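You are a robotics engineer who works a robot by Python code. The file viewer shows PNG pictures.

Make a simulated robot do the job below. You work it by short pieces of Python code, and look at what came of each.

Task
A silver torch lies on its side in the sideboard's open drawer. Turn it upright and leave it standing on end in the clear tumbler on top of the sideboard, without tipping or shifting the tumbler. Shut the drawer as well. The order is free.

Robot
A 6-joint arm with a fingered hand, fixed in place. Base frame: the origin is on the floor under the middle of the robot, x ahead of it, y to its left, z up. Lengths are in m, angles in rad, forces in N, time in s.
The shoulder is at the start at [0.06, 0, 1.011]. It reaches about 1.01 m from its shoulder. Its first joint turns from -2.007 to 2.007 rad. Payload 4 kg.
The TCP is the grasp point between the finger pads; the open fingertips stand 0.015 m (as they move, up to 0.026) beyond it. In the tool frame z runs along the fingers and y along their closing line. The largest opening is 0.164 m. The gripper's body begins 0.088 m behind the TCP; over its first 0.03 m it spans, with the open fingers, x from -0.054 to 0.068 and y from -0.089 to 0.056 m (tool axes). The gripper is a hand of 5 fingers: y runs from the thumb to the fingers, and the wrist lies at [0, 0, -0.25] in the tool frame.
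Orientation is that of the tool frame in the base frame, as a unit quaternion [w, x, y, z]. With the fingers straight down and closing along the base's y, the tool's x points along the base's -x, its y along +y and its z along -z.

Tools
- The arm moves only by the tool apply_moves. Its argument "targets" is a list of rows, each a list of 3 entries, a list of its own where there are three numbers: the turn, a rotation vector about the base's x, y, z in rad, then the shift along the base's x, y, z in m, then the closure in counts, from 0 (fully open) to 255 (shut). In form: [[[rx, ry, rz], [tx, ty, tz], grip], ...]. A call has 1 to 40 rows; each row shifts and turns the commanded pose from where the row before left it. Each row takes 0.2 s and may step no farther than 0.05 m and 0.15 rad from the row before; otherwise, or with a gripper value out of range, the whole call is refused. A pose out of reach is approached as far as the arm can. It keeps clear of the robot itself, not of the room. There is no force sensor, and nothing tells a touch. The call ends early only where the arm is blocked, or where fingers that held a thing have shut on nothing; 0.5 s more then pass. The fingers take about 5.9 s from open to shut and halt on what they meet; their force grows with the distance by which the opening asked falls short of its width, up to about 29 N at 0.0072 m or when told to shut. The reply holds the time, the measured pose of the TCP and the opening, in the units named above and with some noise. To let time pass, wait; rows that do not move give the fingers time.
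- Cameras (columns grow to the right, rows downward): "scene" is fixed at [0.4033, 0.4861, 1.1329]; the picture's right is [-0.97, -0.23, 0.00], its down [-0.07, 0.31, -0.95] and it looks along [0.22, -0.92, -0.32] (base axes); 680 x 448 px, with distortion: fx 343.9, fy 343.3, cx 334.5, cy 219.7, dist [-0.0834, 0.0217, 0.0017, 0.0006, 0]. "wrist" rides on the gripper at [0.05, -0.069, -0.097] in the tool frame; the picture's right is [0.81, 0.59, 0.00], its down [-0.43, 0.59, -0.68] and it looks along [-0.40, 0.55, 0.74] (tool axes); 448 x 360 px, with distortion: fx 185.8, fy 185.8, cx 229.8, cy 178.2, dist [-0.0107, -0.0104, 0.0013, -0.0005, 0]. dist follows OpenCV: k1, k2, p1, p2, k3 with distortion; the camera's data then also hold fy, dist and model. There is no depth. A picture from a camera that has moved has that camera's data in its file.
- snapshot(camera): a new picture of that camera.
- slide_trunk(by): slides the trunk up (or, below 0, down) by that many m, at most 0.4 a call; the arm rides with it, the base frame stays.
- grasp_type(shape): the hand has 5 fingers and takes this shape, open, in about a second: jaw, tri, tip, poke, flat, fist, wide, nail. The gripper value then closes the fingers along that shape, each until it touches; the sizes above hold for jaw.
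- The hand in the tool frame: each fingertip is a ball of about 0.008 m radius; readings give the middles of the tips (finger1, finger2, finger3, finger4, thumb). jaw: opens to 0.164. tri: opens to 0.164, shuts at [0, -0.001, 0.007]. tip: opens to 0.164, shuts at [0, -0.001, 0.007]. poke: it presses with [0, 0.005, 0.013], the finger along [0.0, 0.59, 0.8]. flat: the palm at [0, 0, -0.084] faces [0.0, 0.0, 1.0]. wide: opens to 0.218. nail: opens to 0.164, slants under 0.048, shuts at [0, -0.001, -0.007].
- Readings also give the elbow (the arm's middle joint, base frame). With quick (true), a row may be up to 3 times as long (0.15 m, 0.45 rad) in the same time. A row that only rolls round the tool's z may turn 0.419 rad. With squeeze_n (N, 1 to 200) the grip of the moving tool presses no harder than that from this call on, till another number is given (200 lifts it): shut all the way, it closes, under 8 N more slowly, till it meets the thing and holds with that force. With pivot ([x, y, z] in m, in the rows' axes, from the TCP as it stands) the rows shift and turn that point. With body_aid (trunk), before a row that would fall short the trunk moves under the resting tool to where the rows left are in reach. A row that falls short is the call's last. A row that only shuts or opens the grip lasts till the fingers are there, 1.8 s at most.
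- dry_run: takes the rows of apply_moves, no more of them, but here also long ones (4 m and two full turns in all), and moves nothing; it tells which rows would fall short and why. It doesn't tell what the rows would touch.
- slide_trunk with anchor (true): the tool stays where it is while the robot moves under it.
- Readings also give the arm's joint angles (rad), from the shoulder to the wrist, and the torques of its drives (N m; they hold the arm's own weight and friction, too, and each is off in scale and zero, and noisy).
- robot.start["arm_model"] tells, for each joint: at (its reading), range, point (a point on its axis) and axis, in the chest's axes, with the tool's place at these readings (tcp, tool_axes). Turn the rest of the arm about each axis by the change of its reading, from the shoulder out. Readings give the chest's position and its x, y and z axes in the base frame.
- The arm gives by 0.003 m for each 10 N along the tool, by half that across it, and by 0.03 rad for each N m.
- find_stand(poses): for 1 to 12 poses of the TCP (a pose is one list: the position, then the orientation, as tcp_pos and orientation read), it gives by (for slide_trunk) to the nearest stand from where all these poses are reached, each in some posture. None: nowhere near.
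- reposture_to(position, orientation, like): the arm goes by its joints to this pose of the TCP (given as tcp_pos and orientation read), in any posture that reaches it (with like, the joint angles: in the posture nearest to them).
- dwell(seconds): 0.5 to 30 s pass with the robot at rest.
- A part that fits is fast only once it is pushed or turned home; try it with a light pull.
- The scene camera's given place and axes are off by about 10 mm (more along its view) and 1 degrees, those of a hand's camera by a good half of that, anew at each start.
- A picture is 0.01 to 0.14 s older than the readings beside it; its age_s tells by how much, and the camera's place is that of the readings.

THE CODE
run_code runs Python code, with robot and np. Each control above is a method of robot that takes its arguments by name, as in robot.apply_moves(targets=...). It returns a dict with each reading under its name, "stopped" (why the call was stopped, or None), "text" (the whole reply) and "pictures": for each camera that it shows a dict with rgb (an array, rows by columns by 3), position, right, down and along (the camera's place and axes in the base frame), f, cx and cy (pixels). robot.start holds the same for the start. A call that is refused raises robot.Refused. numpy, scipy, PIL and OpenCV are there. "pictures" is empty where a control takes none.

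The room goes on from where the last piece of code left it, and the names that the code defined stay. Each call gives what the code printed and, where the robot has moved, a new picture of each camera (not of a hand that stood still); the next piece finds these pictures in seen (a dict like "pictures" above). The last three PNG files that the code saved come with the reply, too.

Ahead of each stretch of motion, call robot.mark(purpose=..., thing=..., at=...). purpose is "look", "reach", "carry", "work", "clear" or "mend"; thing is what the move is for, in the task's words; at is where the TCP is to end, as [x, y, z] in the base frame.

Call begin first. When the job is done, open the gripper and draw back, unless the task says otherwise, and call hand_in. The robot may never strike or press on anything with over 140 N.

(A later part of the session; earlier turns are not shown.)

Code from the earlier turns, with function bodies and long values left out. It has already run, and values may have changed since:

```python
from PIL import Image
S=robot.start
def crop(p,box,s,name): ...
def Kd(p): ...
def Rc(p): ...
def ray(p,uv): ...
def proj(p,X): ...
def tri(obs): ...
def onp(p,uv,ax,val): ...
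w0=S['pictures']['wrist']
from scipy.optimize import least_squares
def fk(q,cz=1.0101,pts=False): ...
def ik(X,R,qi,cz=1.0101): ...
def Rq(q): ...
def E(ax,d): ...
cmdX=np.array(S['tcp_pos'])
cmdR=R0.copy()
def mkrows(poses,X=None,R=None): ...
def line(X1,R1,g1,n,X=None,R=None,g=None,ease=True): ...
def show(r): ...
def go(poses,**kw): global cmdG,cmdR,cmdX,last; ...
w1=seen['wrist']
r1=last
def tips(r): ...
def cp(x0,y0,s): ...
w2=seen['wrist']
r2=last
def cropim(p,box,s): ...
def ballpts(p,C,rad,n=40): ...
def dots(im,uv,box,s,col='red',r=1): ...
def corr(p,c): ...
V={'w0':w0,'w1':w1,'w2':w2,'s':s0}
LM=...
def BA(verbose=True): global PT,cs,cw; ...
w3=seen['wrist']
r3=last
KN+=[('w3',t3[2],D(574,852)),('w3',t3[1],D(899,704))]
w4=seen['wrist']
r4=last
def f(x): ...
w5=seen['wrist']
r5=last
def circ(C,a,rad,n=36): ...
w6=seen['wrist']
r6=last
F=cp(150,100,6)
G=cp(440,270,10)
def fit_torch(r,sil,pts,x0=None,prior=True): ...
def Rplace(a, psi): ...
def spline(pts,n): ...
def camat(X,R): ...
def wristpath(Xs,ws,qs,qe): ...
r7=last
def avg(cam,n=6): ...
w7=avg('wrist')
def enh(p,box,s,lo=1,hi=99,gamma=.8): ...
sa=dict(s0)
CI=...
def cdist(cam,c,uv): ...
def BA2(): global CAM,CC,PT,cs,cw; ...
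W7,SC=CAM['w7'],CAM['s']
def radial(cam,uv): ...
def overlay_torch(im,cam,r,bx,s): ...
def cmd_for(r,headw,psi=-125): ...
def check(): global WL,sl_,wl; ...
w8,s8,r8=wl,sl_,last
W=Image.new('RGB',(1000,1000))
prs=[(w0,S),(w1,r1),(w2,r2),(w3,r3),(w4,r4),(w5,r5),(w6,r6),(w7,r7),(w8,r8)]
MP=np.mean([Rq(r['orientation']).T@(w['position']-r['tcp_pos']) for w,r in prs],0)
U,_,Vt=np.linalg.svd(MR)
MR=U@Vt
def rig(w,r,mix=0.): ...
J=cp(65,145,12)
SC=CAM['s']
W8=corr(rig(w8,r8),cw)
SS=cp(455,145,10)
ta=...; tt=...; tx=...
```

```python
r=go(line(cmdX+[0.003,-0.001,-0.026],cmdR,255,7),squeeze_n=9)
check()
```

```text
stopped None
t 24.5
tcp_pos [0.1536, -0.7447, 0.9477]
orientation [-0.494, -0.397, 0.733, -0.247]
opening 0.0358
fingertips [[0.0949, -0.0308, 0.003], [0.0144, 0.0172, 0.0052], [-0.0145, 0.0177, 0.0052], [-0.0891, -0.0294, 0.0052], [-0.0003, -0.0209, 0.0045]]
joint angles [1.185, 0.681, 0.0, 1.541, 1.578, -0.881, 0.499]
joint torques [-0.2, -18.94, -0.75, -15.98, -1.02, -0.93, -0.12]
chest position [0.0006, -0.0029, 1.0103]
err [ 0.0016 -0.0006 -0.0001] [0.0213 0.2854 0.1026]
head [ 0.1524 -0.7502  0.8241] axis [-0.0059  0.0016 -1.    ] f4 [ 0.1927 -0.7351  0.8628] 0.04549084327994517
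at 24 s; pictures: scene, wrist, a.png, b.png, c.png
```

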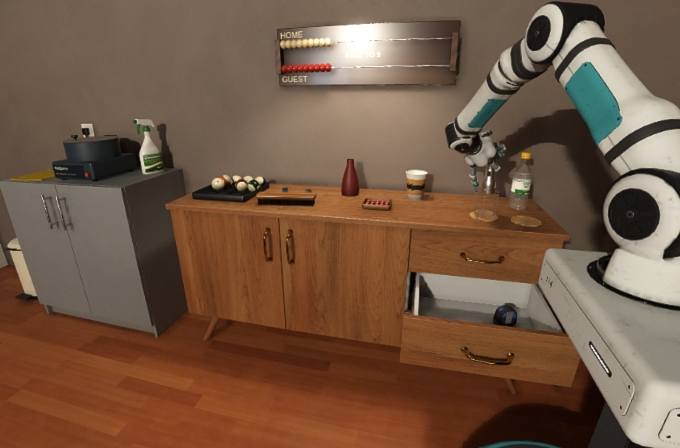

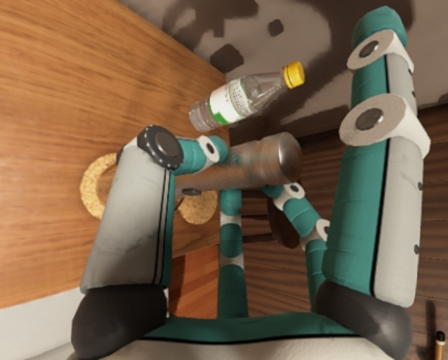

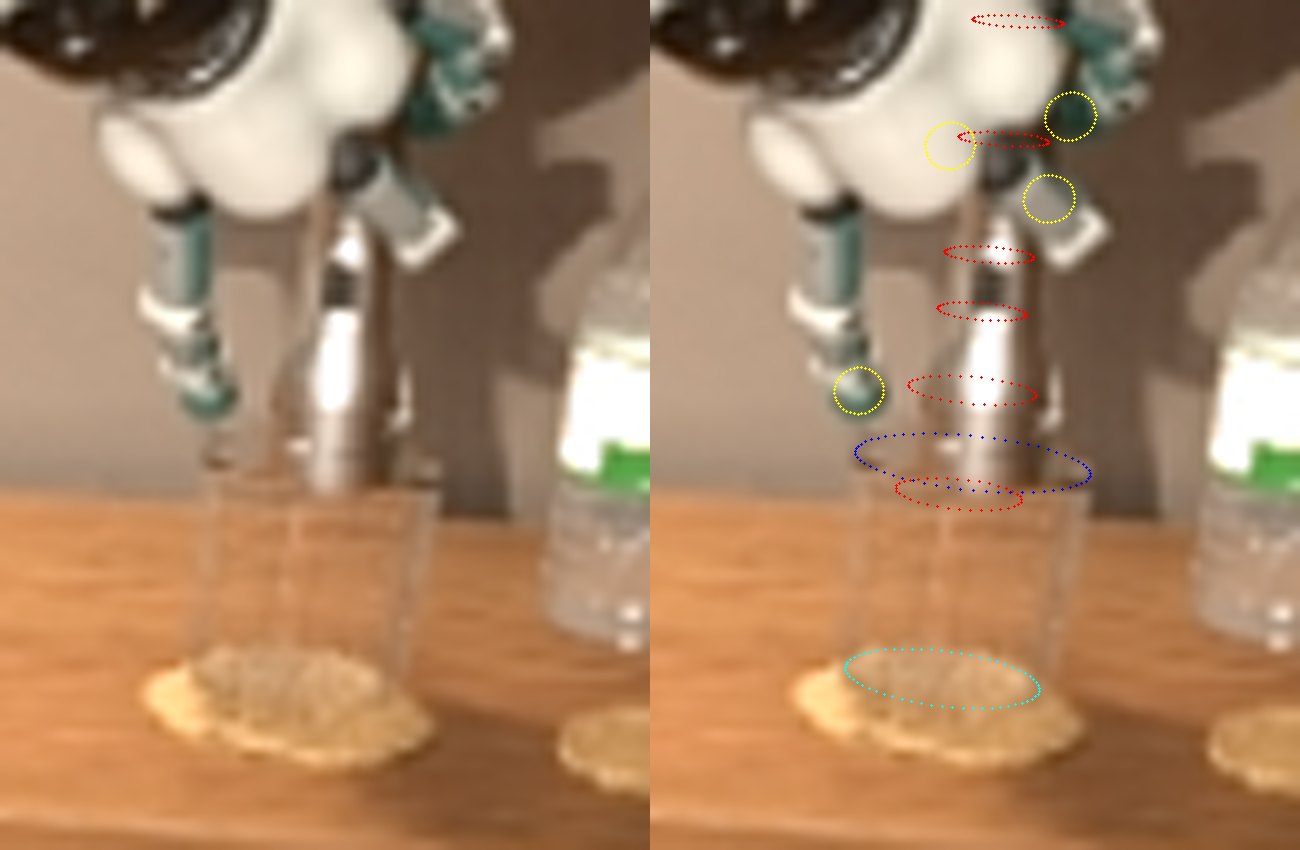

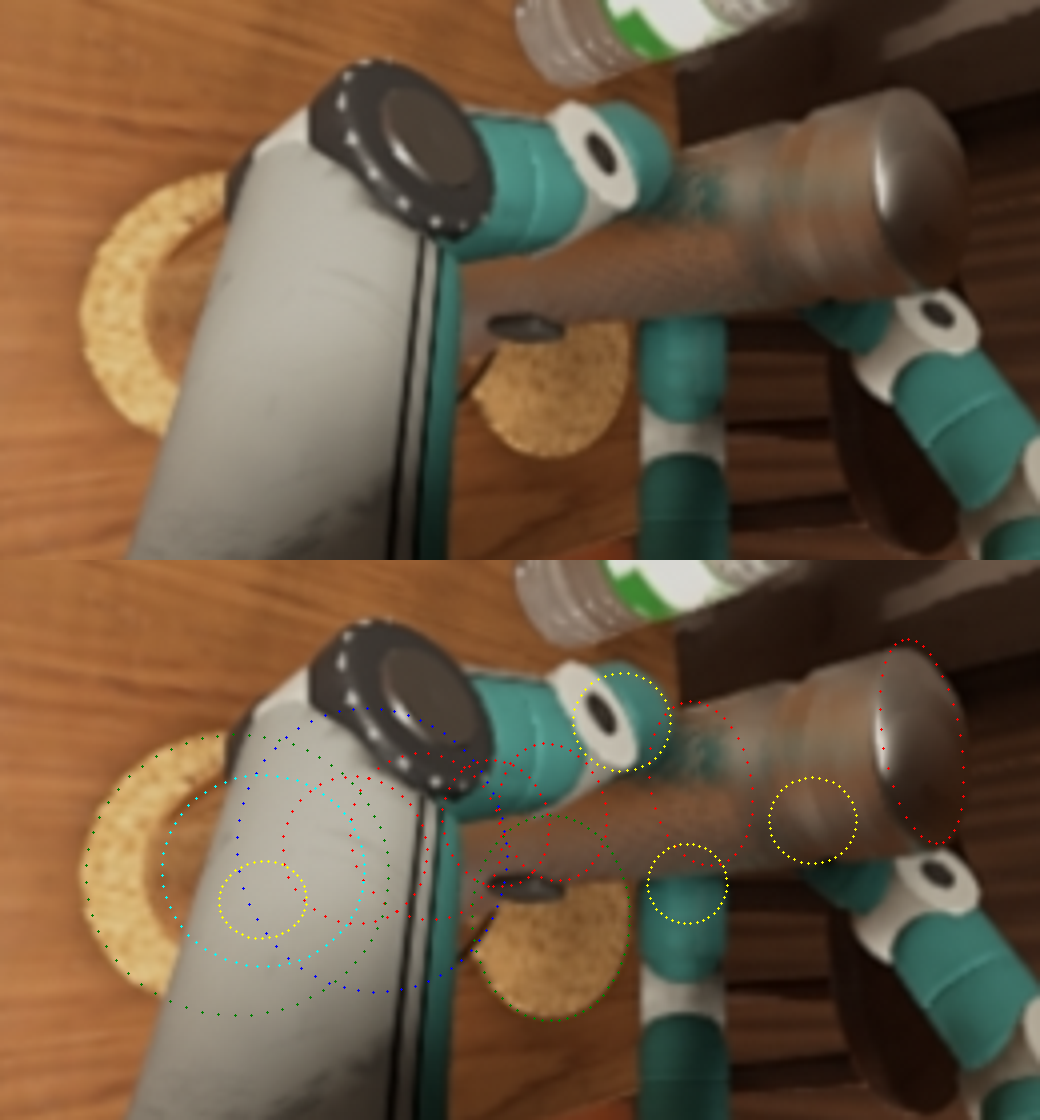

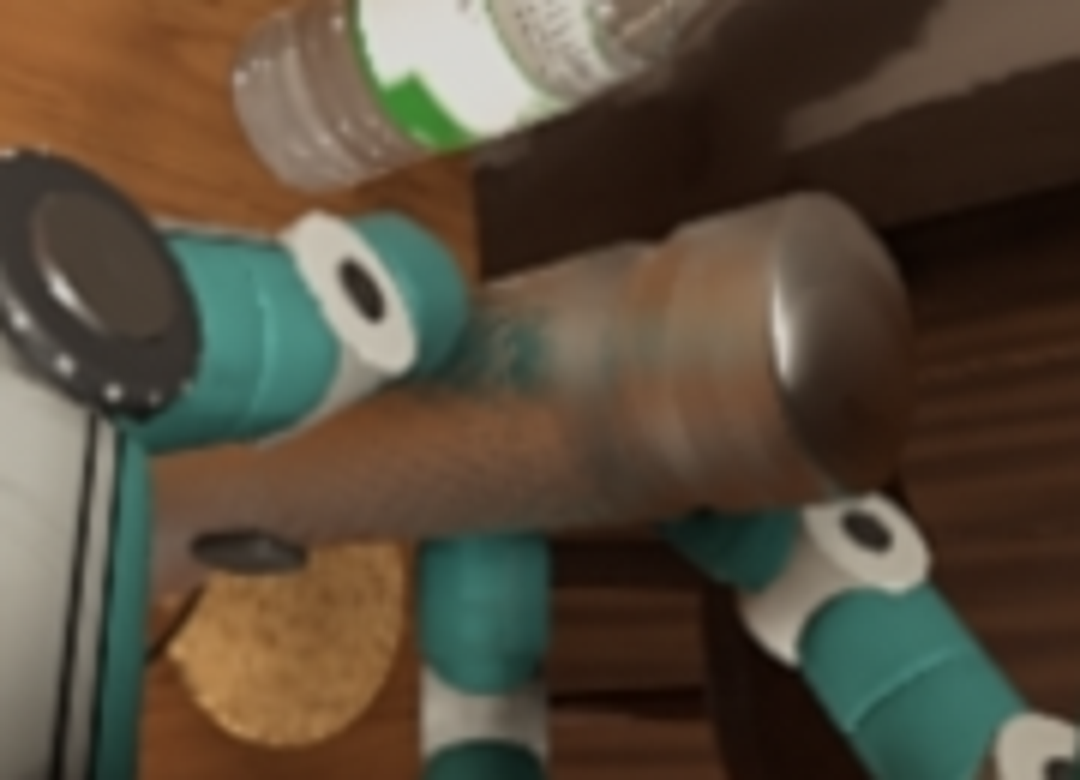

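```python
w9,s9,r9=wl,sl_,last
W9=corr(rig(w9,r9),cw)
bx=(462,160,506,204)
W=Image.new('RGB',(1320,660));W.paste(enh(s8,(462,153,506,197),15,0,95),(0,0));W.paste(enh(s9,bx,15,0,95),(660,0));W.save('a.png')
# sub-pixel shift of the head between the two pictures
from scipy.ndimage import map_coordinates
def shift(pa,pb,box,g):
    ys,xs=np.mgrid[box[1]:box[3],box[0]:box[2]];A_=np.asarray(pa['rgb'],float).mean(2);B_=np.asarray(pb['rgb'],float).mean(2)
    return least_squares(lambda d:(map_coordinates(B_,[ys+d[1],xs+d[0]],order=3)-A_[ys,xs]).ravel(),g).x
print('head',shift(s8,s9,(485,170,495,181),[-.5,7]),'btn',shift(s8,s9,(487,163,495,171),[-1,7]),'f4',shift(s8,s9,(470,165,483,182),[-2,7]))
R6=Rq(r6['orientation']);X6=np.array(r6['tcp_pos']);n=R6@np.array([0.309,-0.951,0]);F4=[]
for uv in [G(237,355),G(273,327),G(349,280),G(484,214)]:
    o,v=ray(SC,uv);Pp=o+v*((X6-o)@n)/(v@n);t=R6.T@(Pp-X6);print('f4',t);F4.append(t)
F4=np.array(F4);F4+=np.array(r6['fingertips'][3])-F4[0]
tt,ta,tx=fit_torch(r9,[(W9,F(790,194),'c'),(W9,F(690,222),'c'),(W9,F(620,243),'b'),(W9,F(490,279),'b'),(W9,F(780,508),'c'),(W9,F(730,510),'c'),(W9,F(620,522),'b'),(W9,F(450,537),'b'),(W9,F(330,545),'b')],
 [(W9,F(843,343),0),(SC,SS(329,488),'head')])
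for p in F4:
    p=p-tt;print('along',p@ta,'off',Rq(r9['orientation'])@(p-(p@ta)*ta),np.linalg.norm(np.cross(p,ta)))
```

```text
head [-1.0132  6.8454] btn [-1.3607  7.4476] f4 [-2.5333  7.4566]
f4 [-0.0901 -0.0293  0.0033]
f4 [-0.0842 -0.0274 -0.0133]
f4 [-0.0705 -0.0229 -0.0433]
f4 [-0.0451 -0.0147 -0.0881]
tail [ 0.0408 -0.0022 -0.0122] axis [-0.9092  0.0069  0.4163] phi,yaw [24.6032  0.3976] r,L,rh [0.0145 0.1657 0.021 ] 
res [-1.  -0.7  0.6  1.2 -0.4 -1.1  0.9  0.9 -0.1  0.2  0.1 -0.3  1.  -0.  -1.8  0.  -0.8 -0.1 -1.3] 
world tail [ 0.1539 -0.7505  0.9899] head [ 0.1461 -0.751   0.8244] axis [-0.0468 -0.0029 -0.9989]
along 0.12512675000198129 off [ 0.0446  0.0158 -0.0021] 0.04739683716160968
along 0.11283494099813081 off [ 0.0501  0.0274 -0.0024] 0.05713864810729658
along 0.08795801187335185 off [ 0.0584  0.0478 -0.0029] 0.07549208440792804
along 0.046254728503535104 off [ 0.0683  0.0776 -0.0034] 0.10343248990731091
at 24 s; pictures: a.png
```

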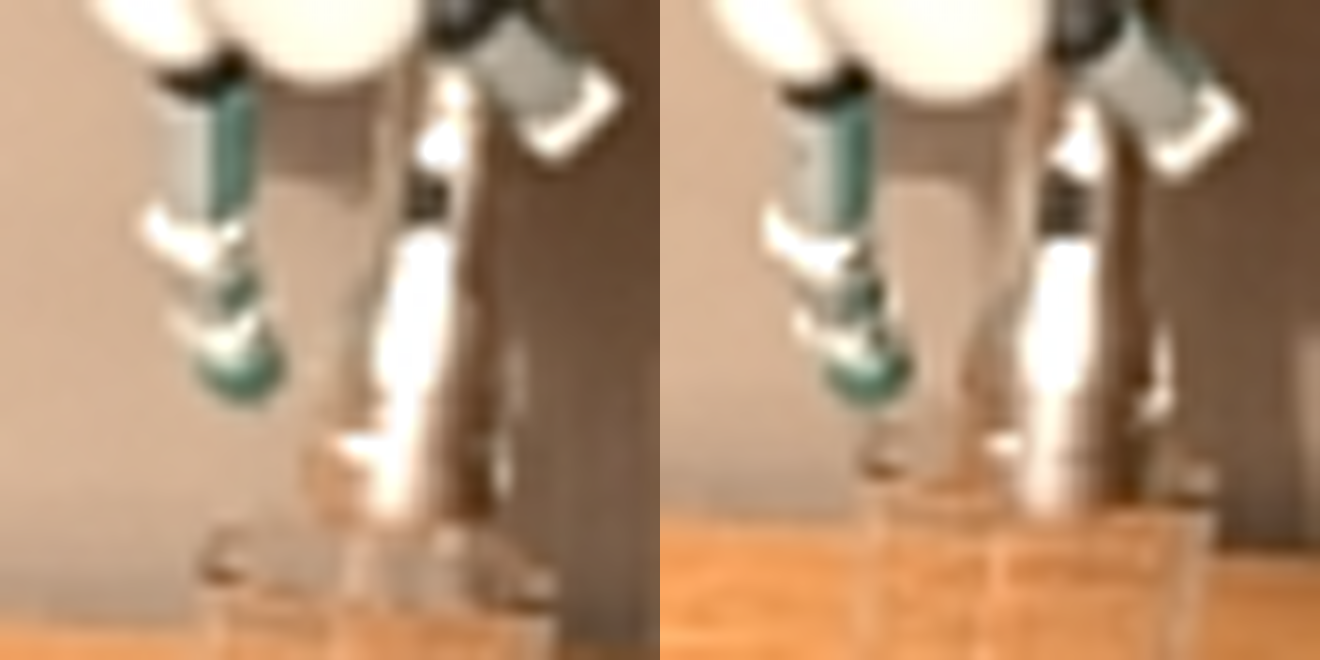

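```python
X1,R1=cmd_for(r9,[0.157,-0.747,0.811]);print(X1-cmdX)
r=go(line(X1,R1,255,5))
check()
```

```text
[ 0.0052  0.0036 -0.0131]
stopped None
t 25.9
tcp_pos [0.159, -0.74, 0.9332]
orientation [-0.476, -0.385, 0.749, -0.252]
opening 0.0334
fingertips [[0.0949, -0.0308, 0.003], [0.0152, 0.0176, 0.0054], [-0.0136, 0.0183, 0.0057], [-0.0891, -0.0294, 0.0052], [-0.0001, -0.0213, 0.0045]]
joint angles [1.18, 0.691, 0.0, 1.539, 1.609, -0.869, 0.531]
joint torques [-0.85, -19.0, -0.8, -15.72, -1.05, -1.05, -0.04]
chest position [0.0005, -0.0029, 1.0103]
err [ 0.0018  0.0005 -0.0015] [ 0.0488 -0.0184  0.0987]
head [ 0.1579 -0.7458  0.8096] axis [ 0.0053  0.0005 -1.    ] f4 [ 0.2026 -0.7308  0.8505] 0.05626806273100482
at 26 s; pictures: scene, wrist, a.png, b.png, c.png
```

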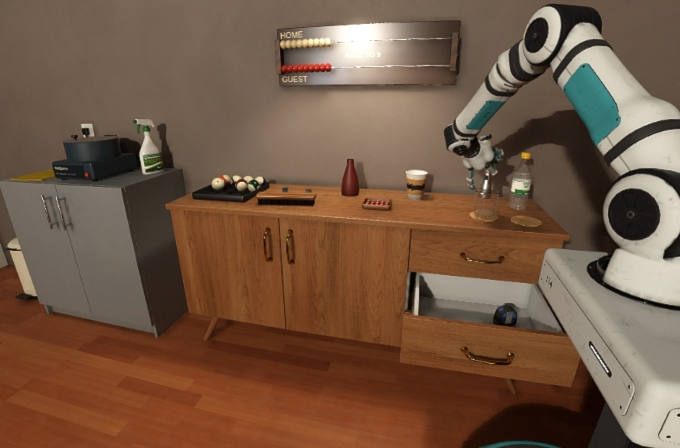

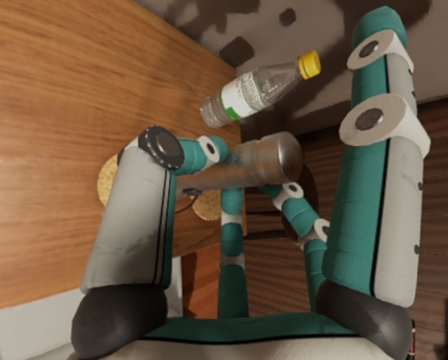

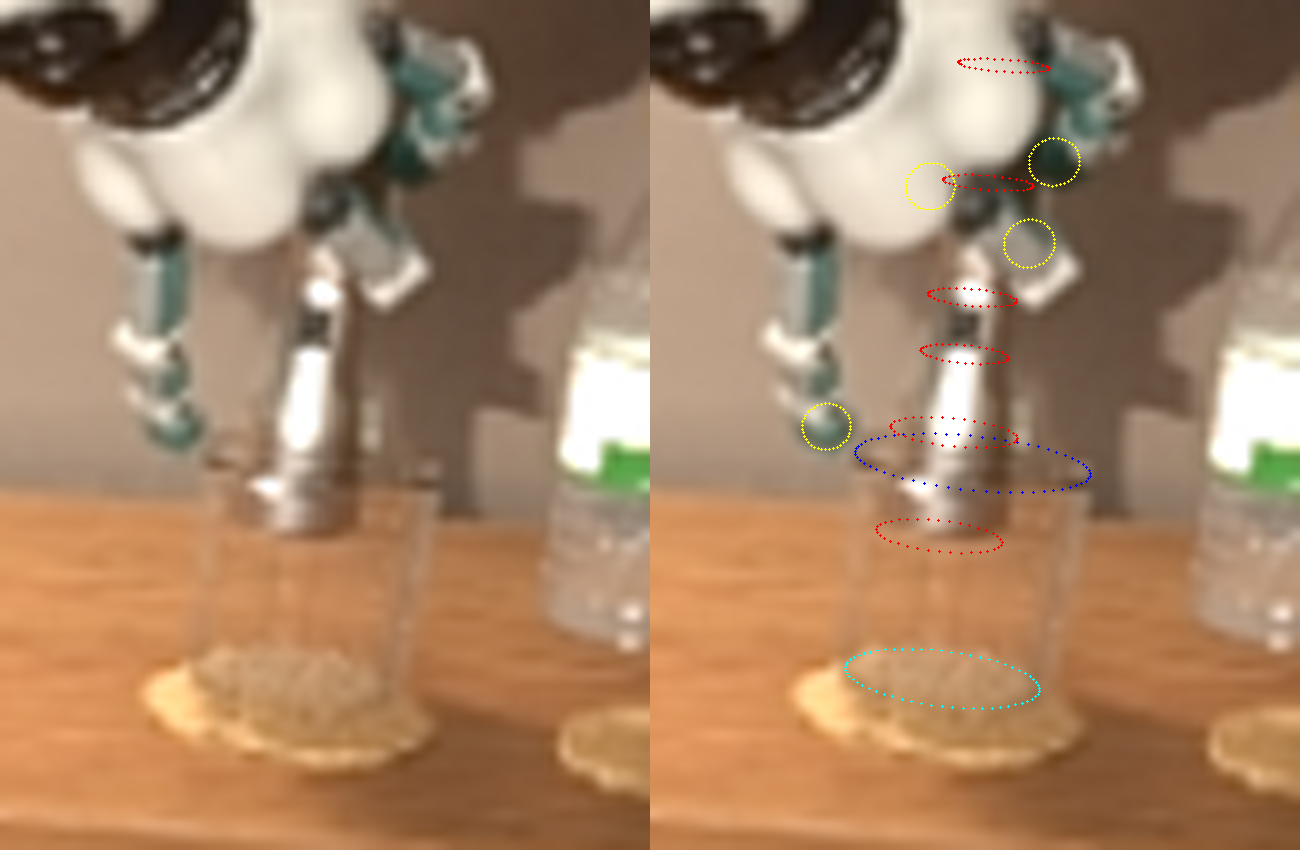

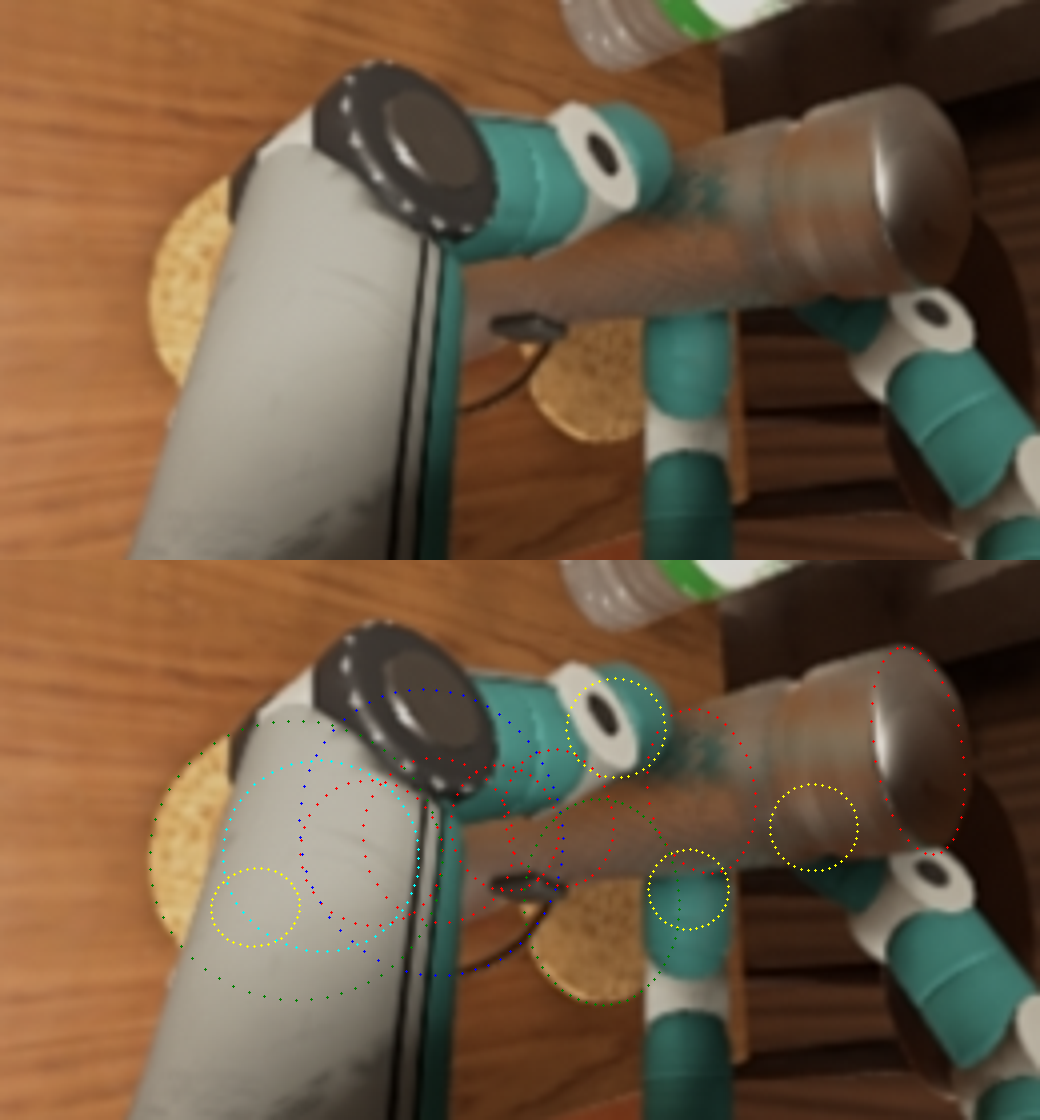

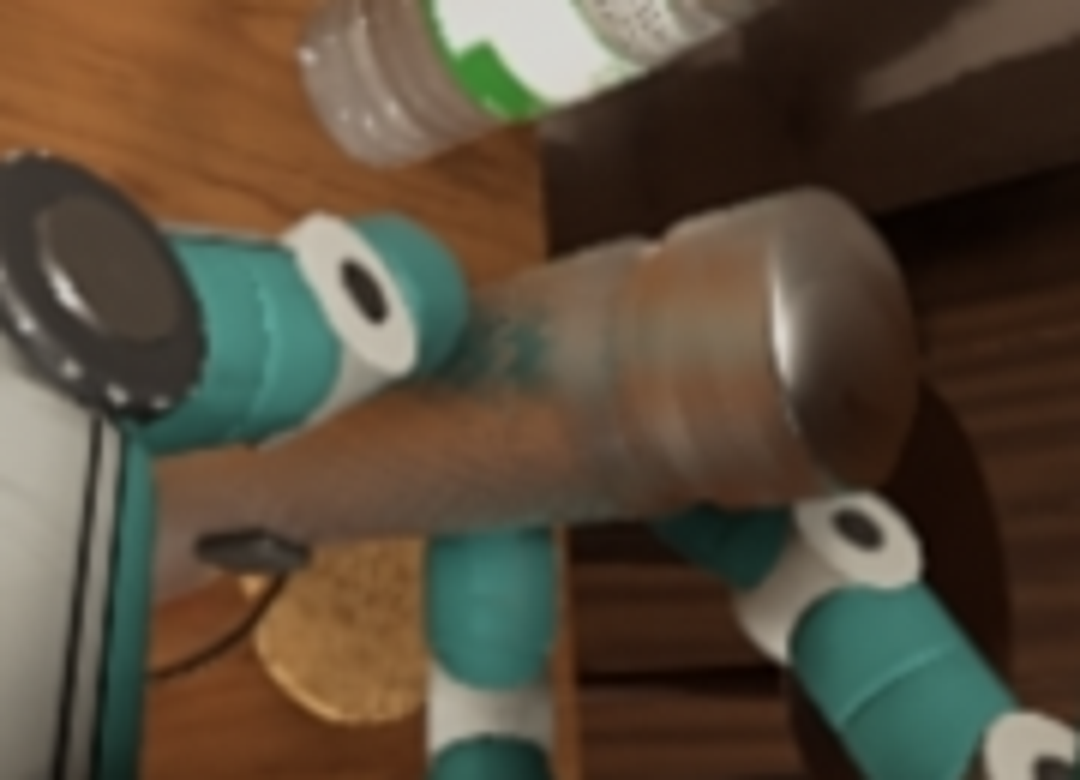

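```python
w10,s10,r10=wl,sl_,last
Xa=cmdX.copy()
P=[]
for i in range(1,11):
    u=i/10;s_=.2*u+.8*(3*u*u-2*u**3)
    P.append((Xa+np.array([-0.002*s_**2,-0.0012*s_**2,-0.055*s_]),cmdR,255))
r=go(P)
check()
```

```text
stopped None
t 28.4
tcp_pos [0.158, -0.7416, 0.8795]
orientation [-0.476, -0.386, 0.749, -0.252]
opening 0.0328
fingertips [[0.0949, -0.0308, 0.003], [0.0139, 0.0189, 0.0057], [-0.0131, 0.0178, 0.0064], [-0.0891, -0.0294, 0.0052], [-0.0001, -0.0213, 0.0045]]
joint angles [1.183, 0.782, 0.0, 1.541, 1.529, -0.867, 0.649]
joint torques [-0.43, -19.15, -0.88, -15.64, -1.07, -1.19, -0.04]
chest position [0.0006, -0.003, 1.0103]
err [ 0.0028  0.0001 -0.0002] [0.1034 0.0105 0.1846]
head [ 0.1568 -0.7473  0.7559] axis [ 0.0048  0.0014 -1.    ] f4 [ 0.2015 -0.7322  0.7968] 0.05479570304256191
at 28 s; pictures: scene, wrist, a.png, b.png, c.png
```

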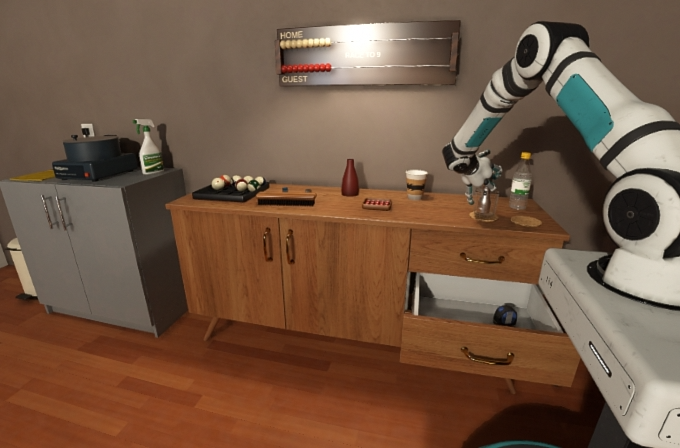

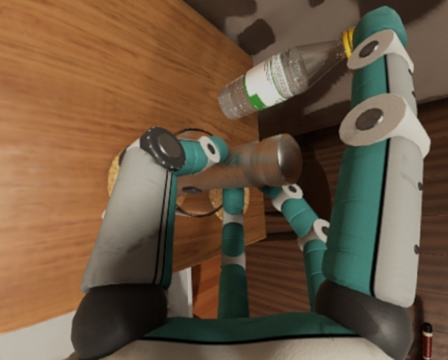

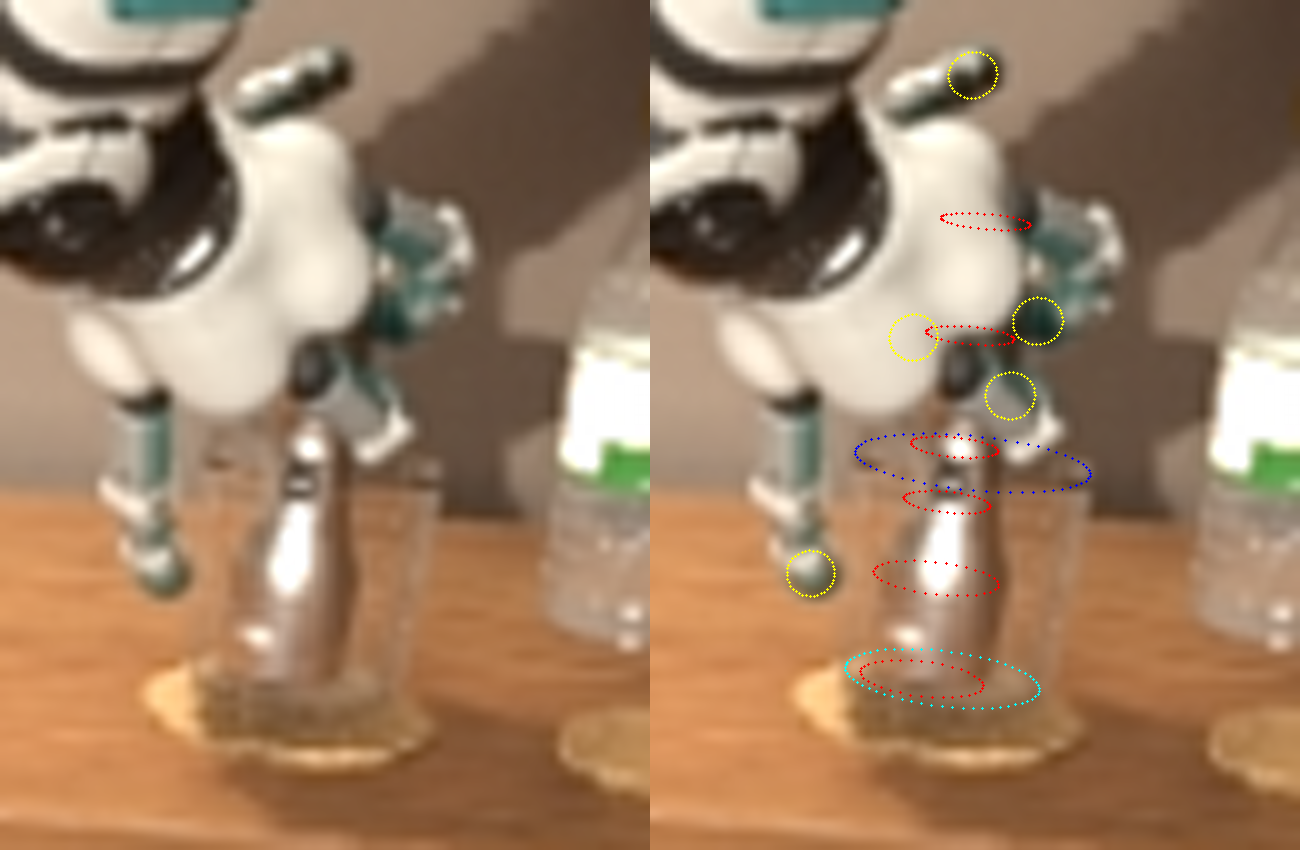

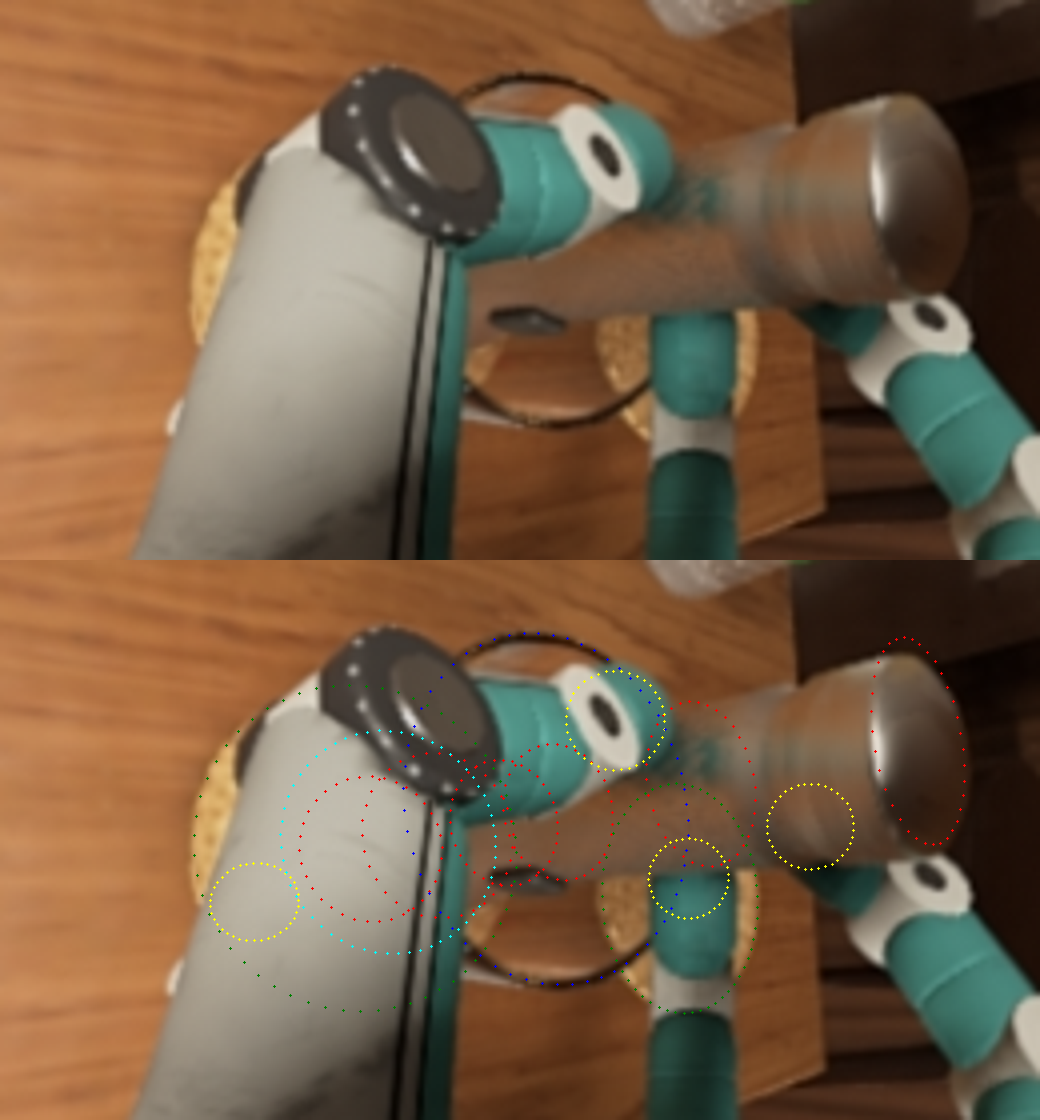

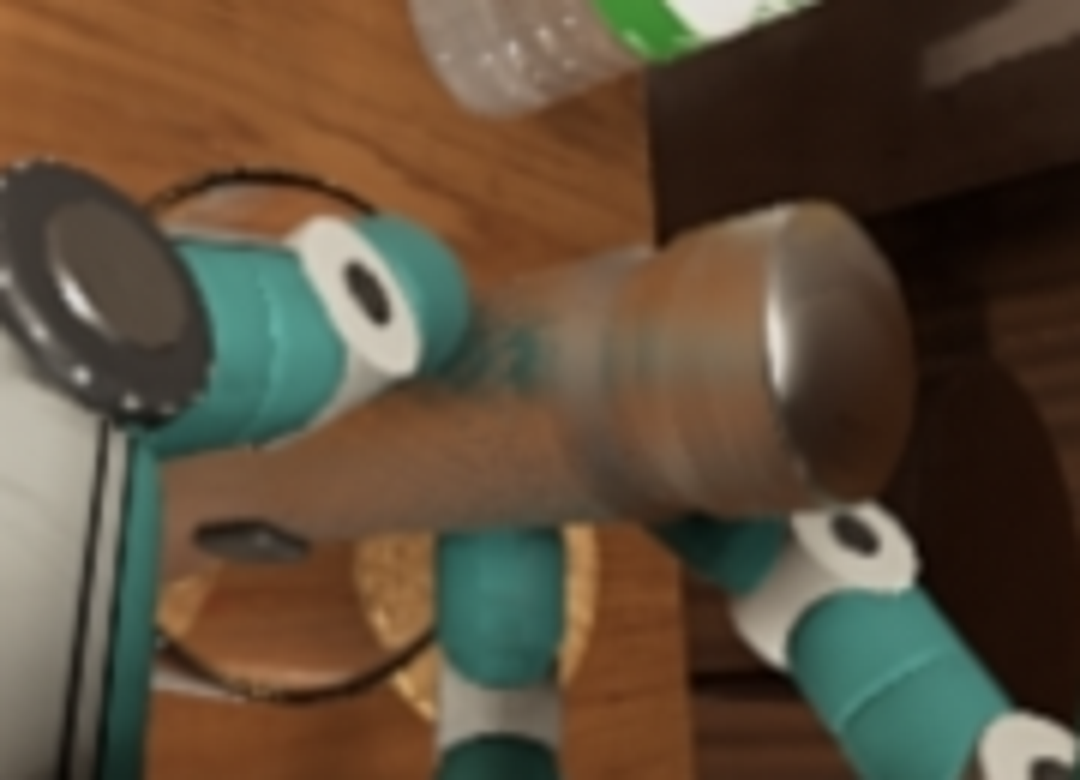

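```python
w11,s11,r11=wl,sl_,last
W11=corr(rig(w11,r11),cw)
bx=(462,180,512,228)
W=Image.new('RGB',(1400,672));W.paste(enh(sa,bx,14,0,99.5,1),(0,0));W.paste(enh(s11,bx,14,0,95,1),(700,0));W.save('a.png')
tt,ta,tx=fit_torch(r11,[(W11,F(790,203),'c'),(W11,F(690,232),'c'),(W11,F(620,250),'b'),(W11,F(490,283),'b'),(W11,F(780,517),'c'),(W11,F(730,518),'c'),(W11,F(620,523),'b'),(W11,F(450,528),'b'),(W11,F(330,535),'b')],
 [(W11,F(841,352),0),(SC,SS(283,664),'head')])
for p in F4:
    p=p-tt;print('along',p@ta,'off',Rq(r11['orientation'])@(p-(p@ta)*ta),np.linalg.norm(np.cross(p,ta)))
```

```text
tail [ 0.0402 -0.0018 -0.0131] axis [-0.8908  0.0094  0.4543] phi,yaw [27.021   0.5402] r,L,rh [0.0144 0.1641 0.021 ] 
res [-0.2 -1.1  0.3  0.5 -0.  -0.4  0.9 -0.2  0.2  0.3  0.8 -0.1  1.3 -0.3 -2.2  0.   0.1 -0.4 -0.5] 
world tail [ 0.1563 -0.7464  0.9215] head [ 0.1527 -0.7516  0.7575] axis [-0.0215 -0.0316 -0.9993]
along 0.12324316823993355 off [ 0.0479  0.0181 -0.0016] 0.05124462086497871
along 0.11043365885717048 off [ 0.0532  0.0292 -0.0021] 0.06072485005054528
along 0.08468238490983657 off [ 0.0611  0.0486 -0.0029] 0.07815553281739064
along 0.04176217914783773 off [ 0.0704  0.0768 -0.0039] 0.1042942742613775
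at 28 s; pictures: a.png
```

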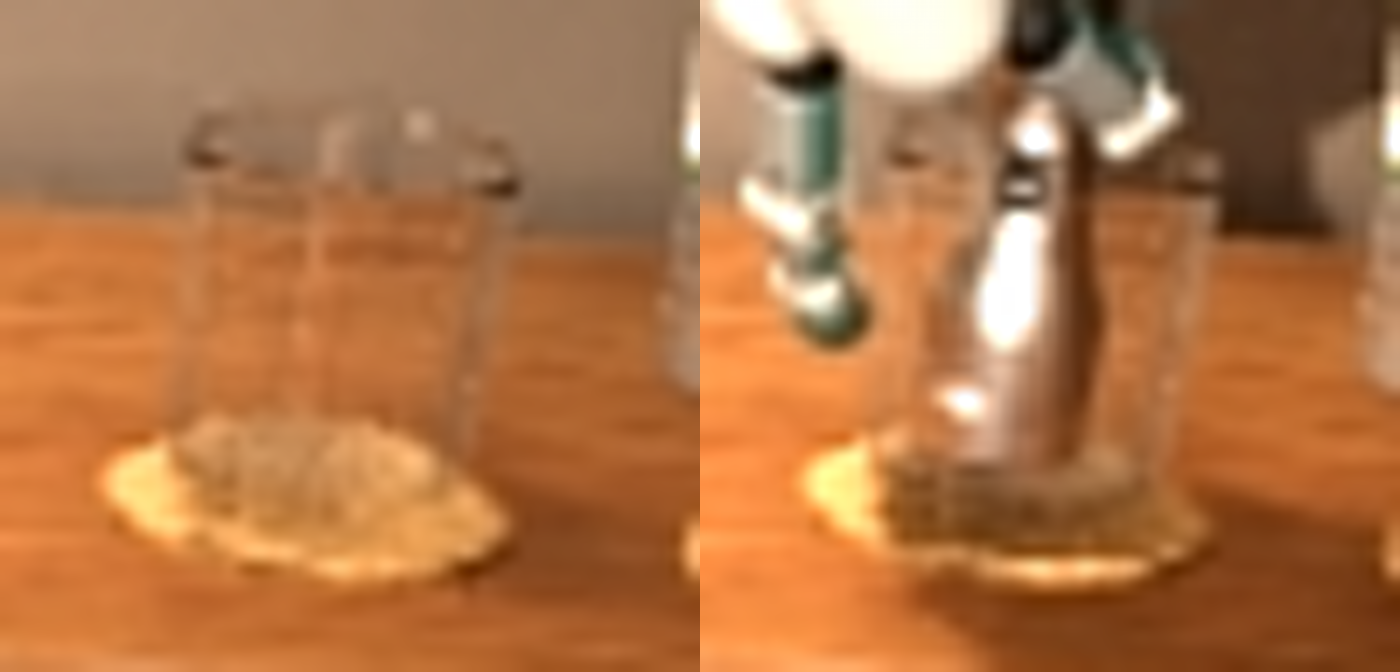

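```python
r=go(line(cmdX+[-0.0005,-0.0015,-0.0065],cmdR,255,4))
check()
print('shift head',shift(s11,sl_,(479,199,490,213),[0,1.5]),'f4',shift(s11,sl_,(464,190,474,205),[0,1.5]))
```

```text
stopped None
t 29.6
tcp_pos [0.156, -0.7431, 0.8772]
orientation [-0.477, -0.384, 0.749, -0.253]
opening 0.0341
fingertips [[0.0949, -0.0308, 0.003], [0.0141, 0.018, 0.0052], [-0.0111, 0.0179, 0.0046], [-0.0891, -0.0294, 0.0052], [-0.0001, -0.0213, 0.0045]]
joint angles [1.185, 0.791, 0.0, 1.536, 1.518, -0.867, 0.663]
joint torques [0.21, -15.76, -0.79, -9.12, 0.01, -0.25, -0.09]
chest position [0.0006, -0.0025, 1.0104]
err [0.0013 0.0001 0.004 ] [-0.1358 -0.0054  0.0386]
head [ 0.1507 -0.7536  0.7553] axis [-0.0213 -0.0357 -0.9991] f4 [ 0.1996 -0.7342  0.7944] 0.05233759473732911
shift head [-0.0911  0.3408] f4 [-0.207  0.637]
at 30 s; pictures: scene, wrist, a.png, b.png, c.png
```

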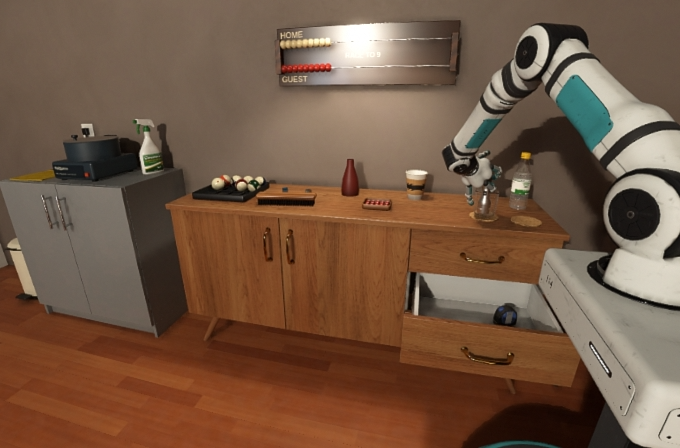

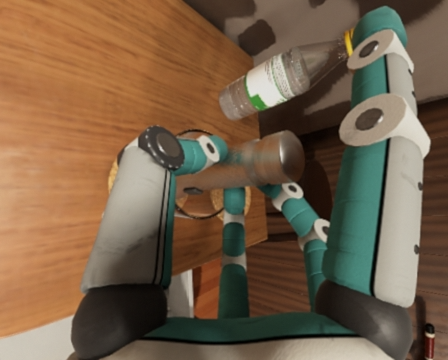

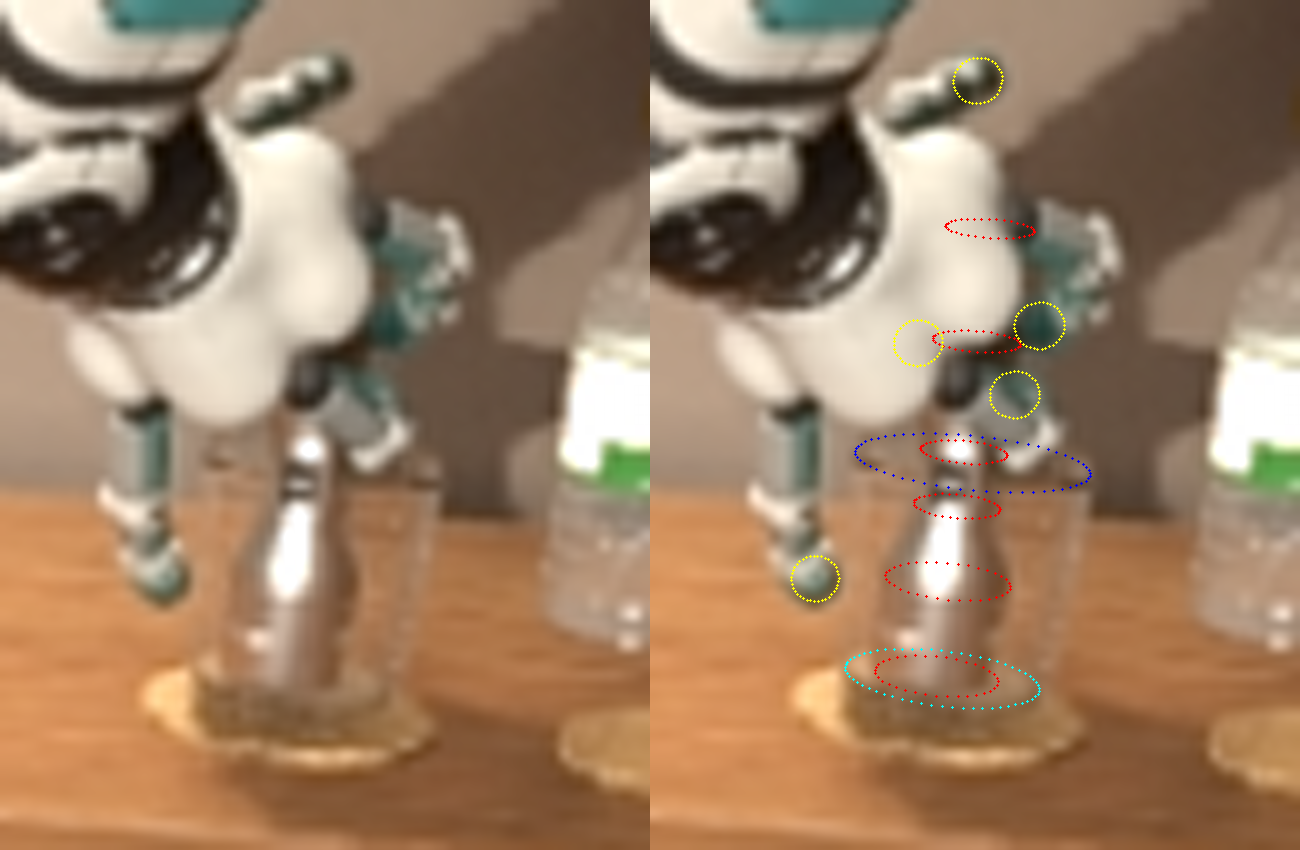

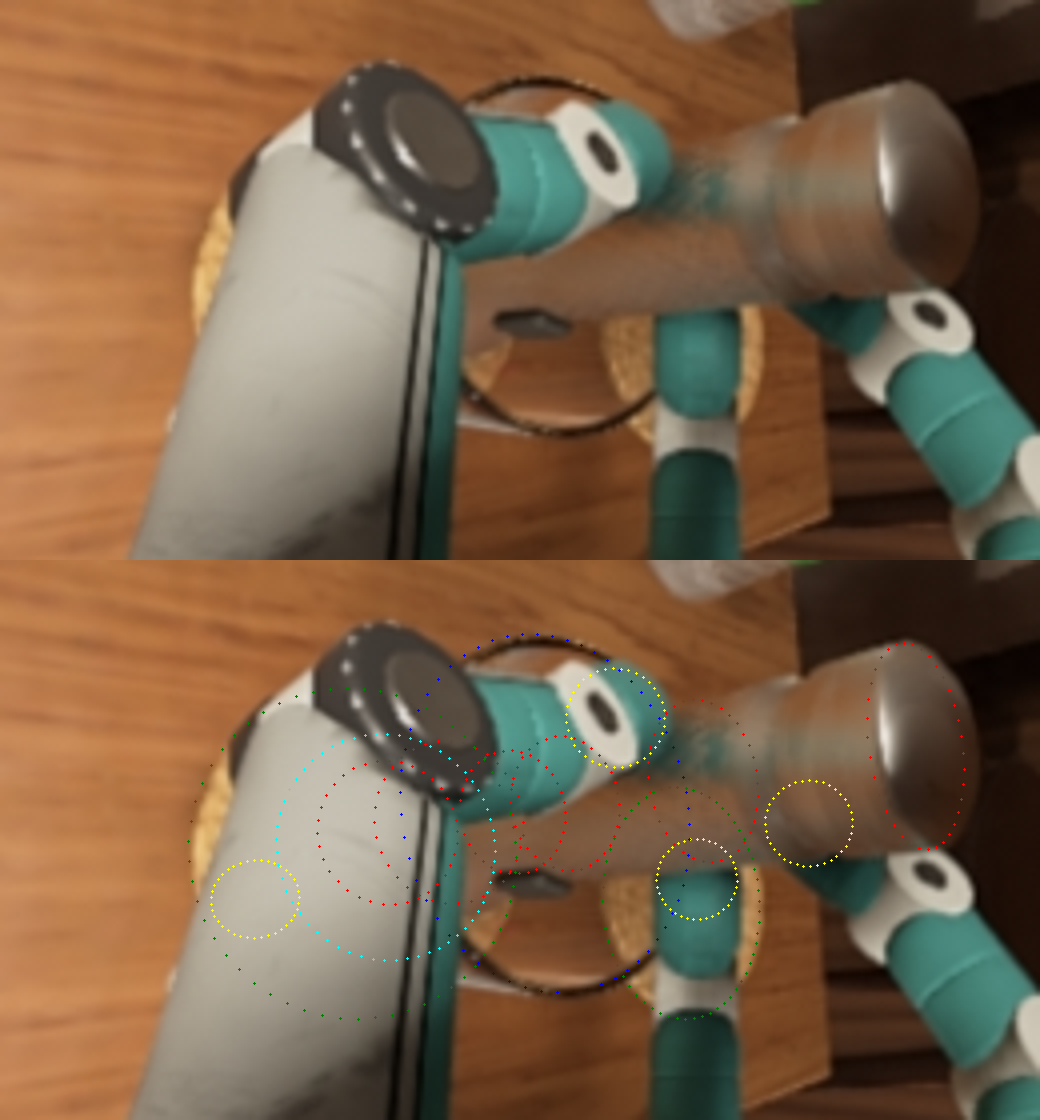

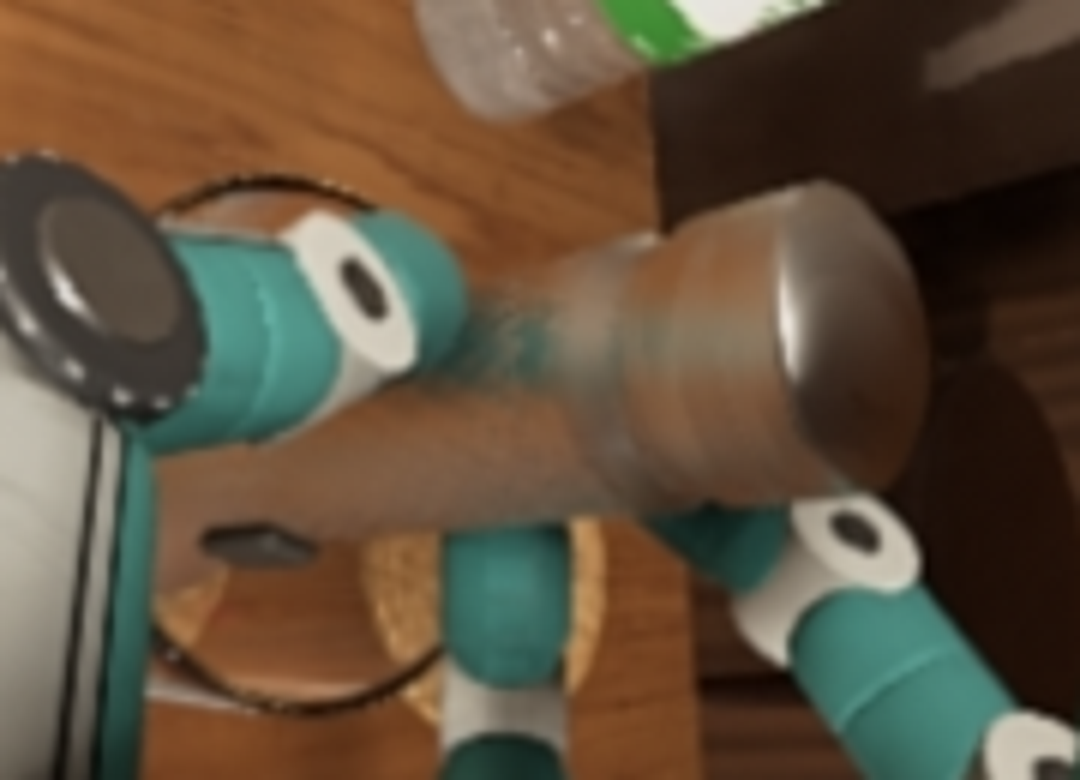

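```python
robot.mark(purpose='clear',thing='silver torch',at=[0.21,-0.66,0.93])
Xr=cmdX+[0.0005,0.0003,0.0035]
r=go([(Xr,cmdR,255),(Xr,cmdR,168)])
check();print(tips(r))
```

```text
stopped None
t 31.4
tcp_pos [0.156, -0.7419, 0.8769]
orientation [-0.475, -0.386, 0.749, -0.252]
opening 0.0556
fingertips [[0.1113, -0.0371, -0.0108], [0.0216, 0.0277, 0.0073], [-0.0214, 0.0288, 0.007], [-0.1095, -0.0368, -0.0083], [0.0002, -0.0358, 0.0065]]
joint angles [1.185, 0.789, 0.0, 1.536, 1.524, -0.866, 0.654]
joint torques [-0.4, -18.29, -0.89, -13.9, -0.69, -0.88, -0.07]
chest position [0.0006, -0.0028, 1.0103]
err [0.0008 0.001  0.0002] [ 0.1475 -0.0754  0.2135]
head [ 0.1509 -0.7518  0.7549] axis [-0.02   -0.0309 -0.9993] f4 [ 0.2178 -0.7197  0.7815] 0.07448658970822718
[[ 0.1641 -0.7929  0.9828]
 [ 0.1242 -0.7387  0.8931]
 [ 0.1342 -0.7233  0.8542]
 [ 0.2178 -0.7197  0.7815]
 [ 0.1819 -0.7674  0.8747]]
at 31 s; pictures: scene, wrist, a.png, b.png, c.png
```

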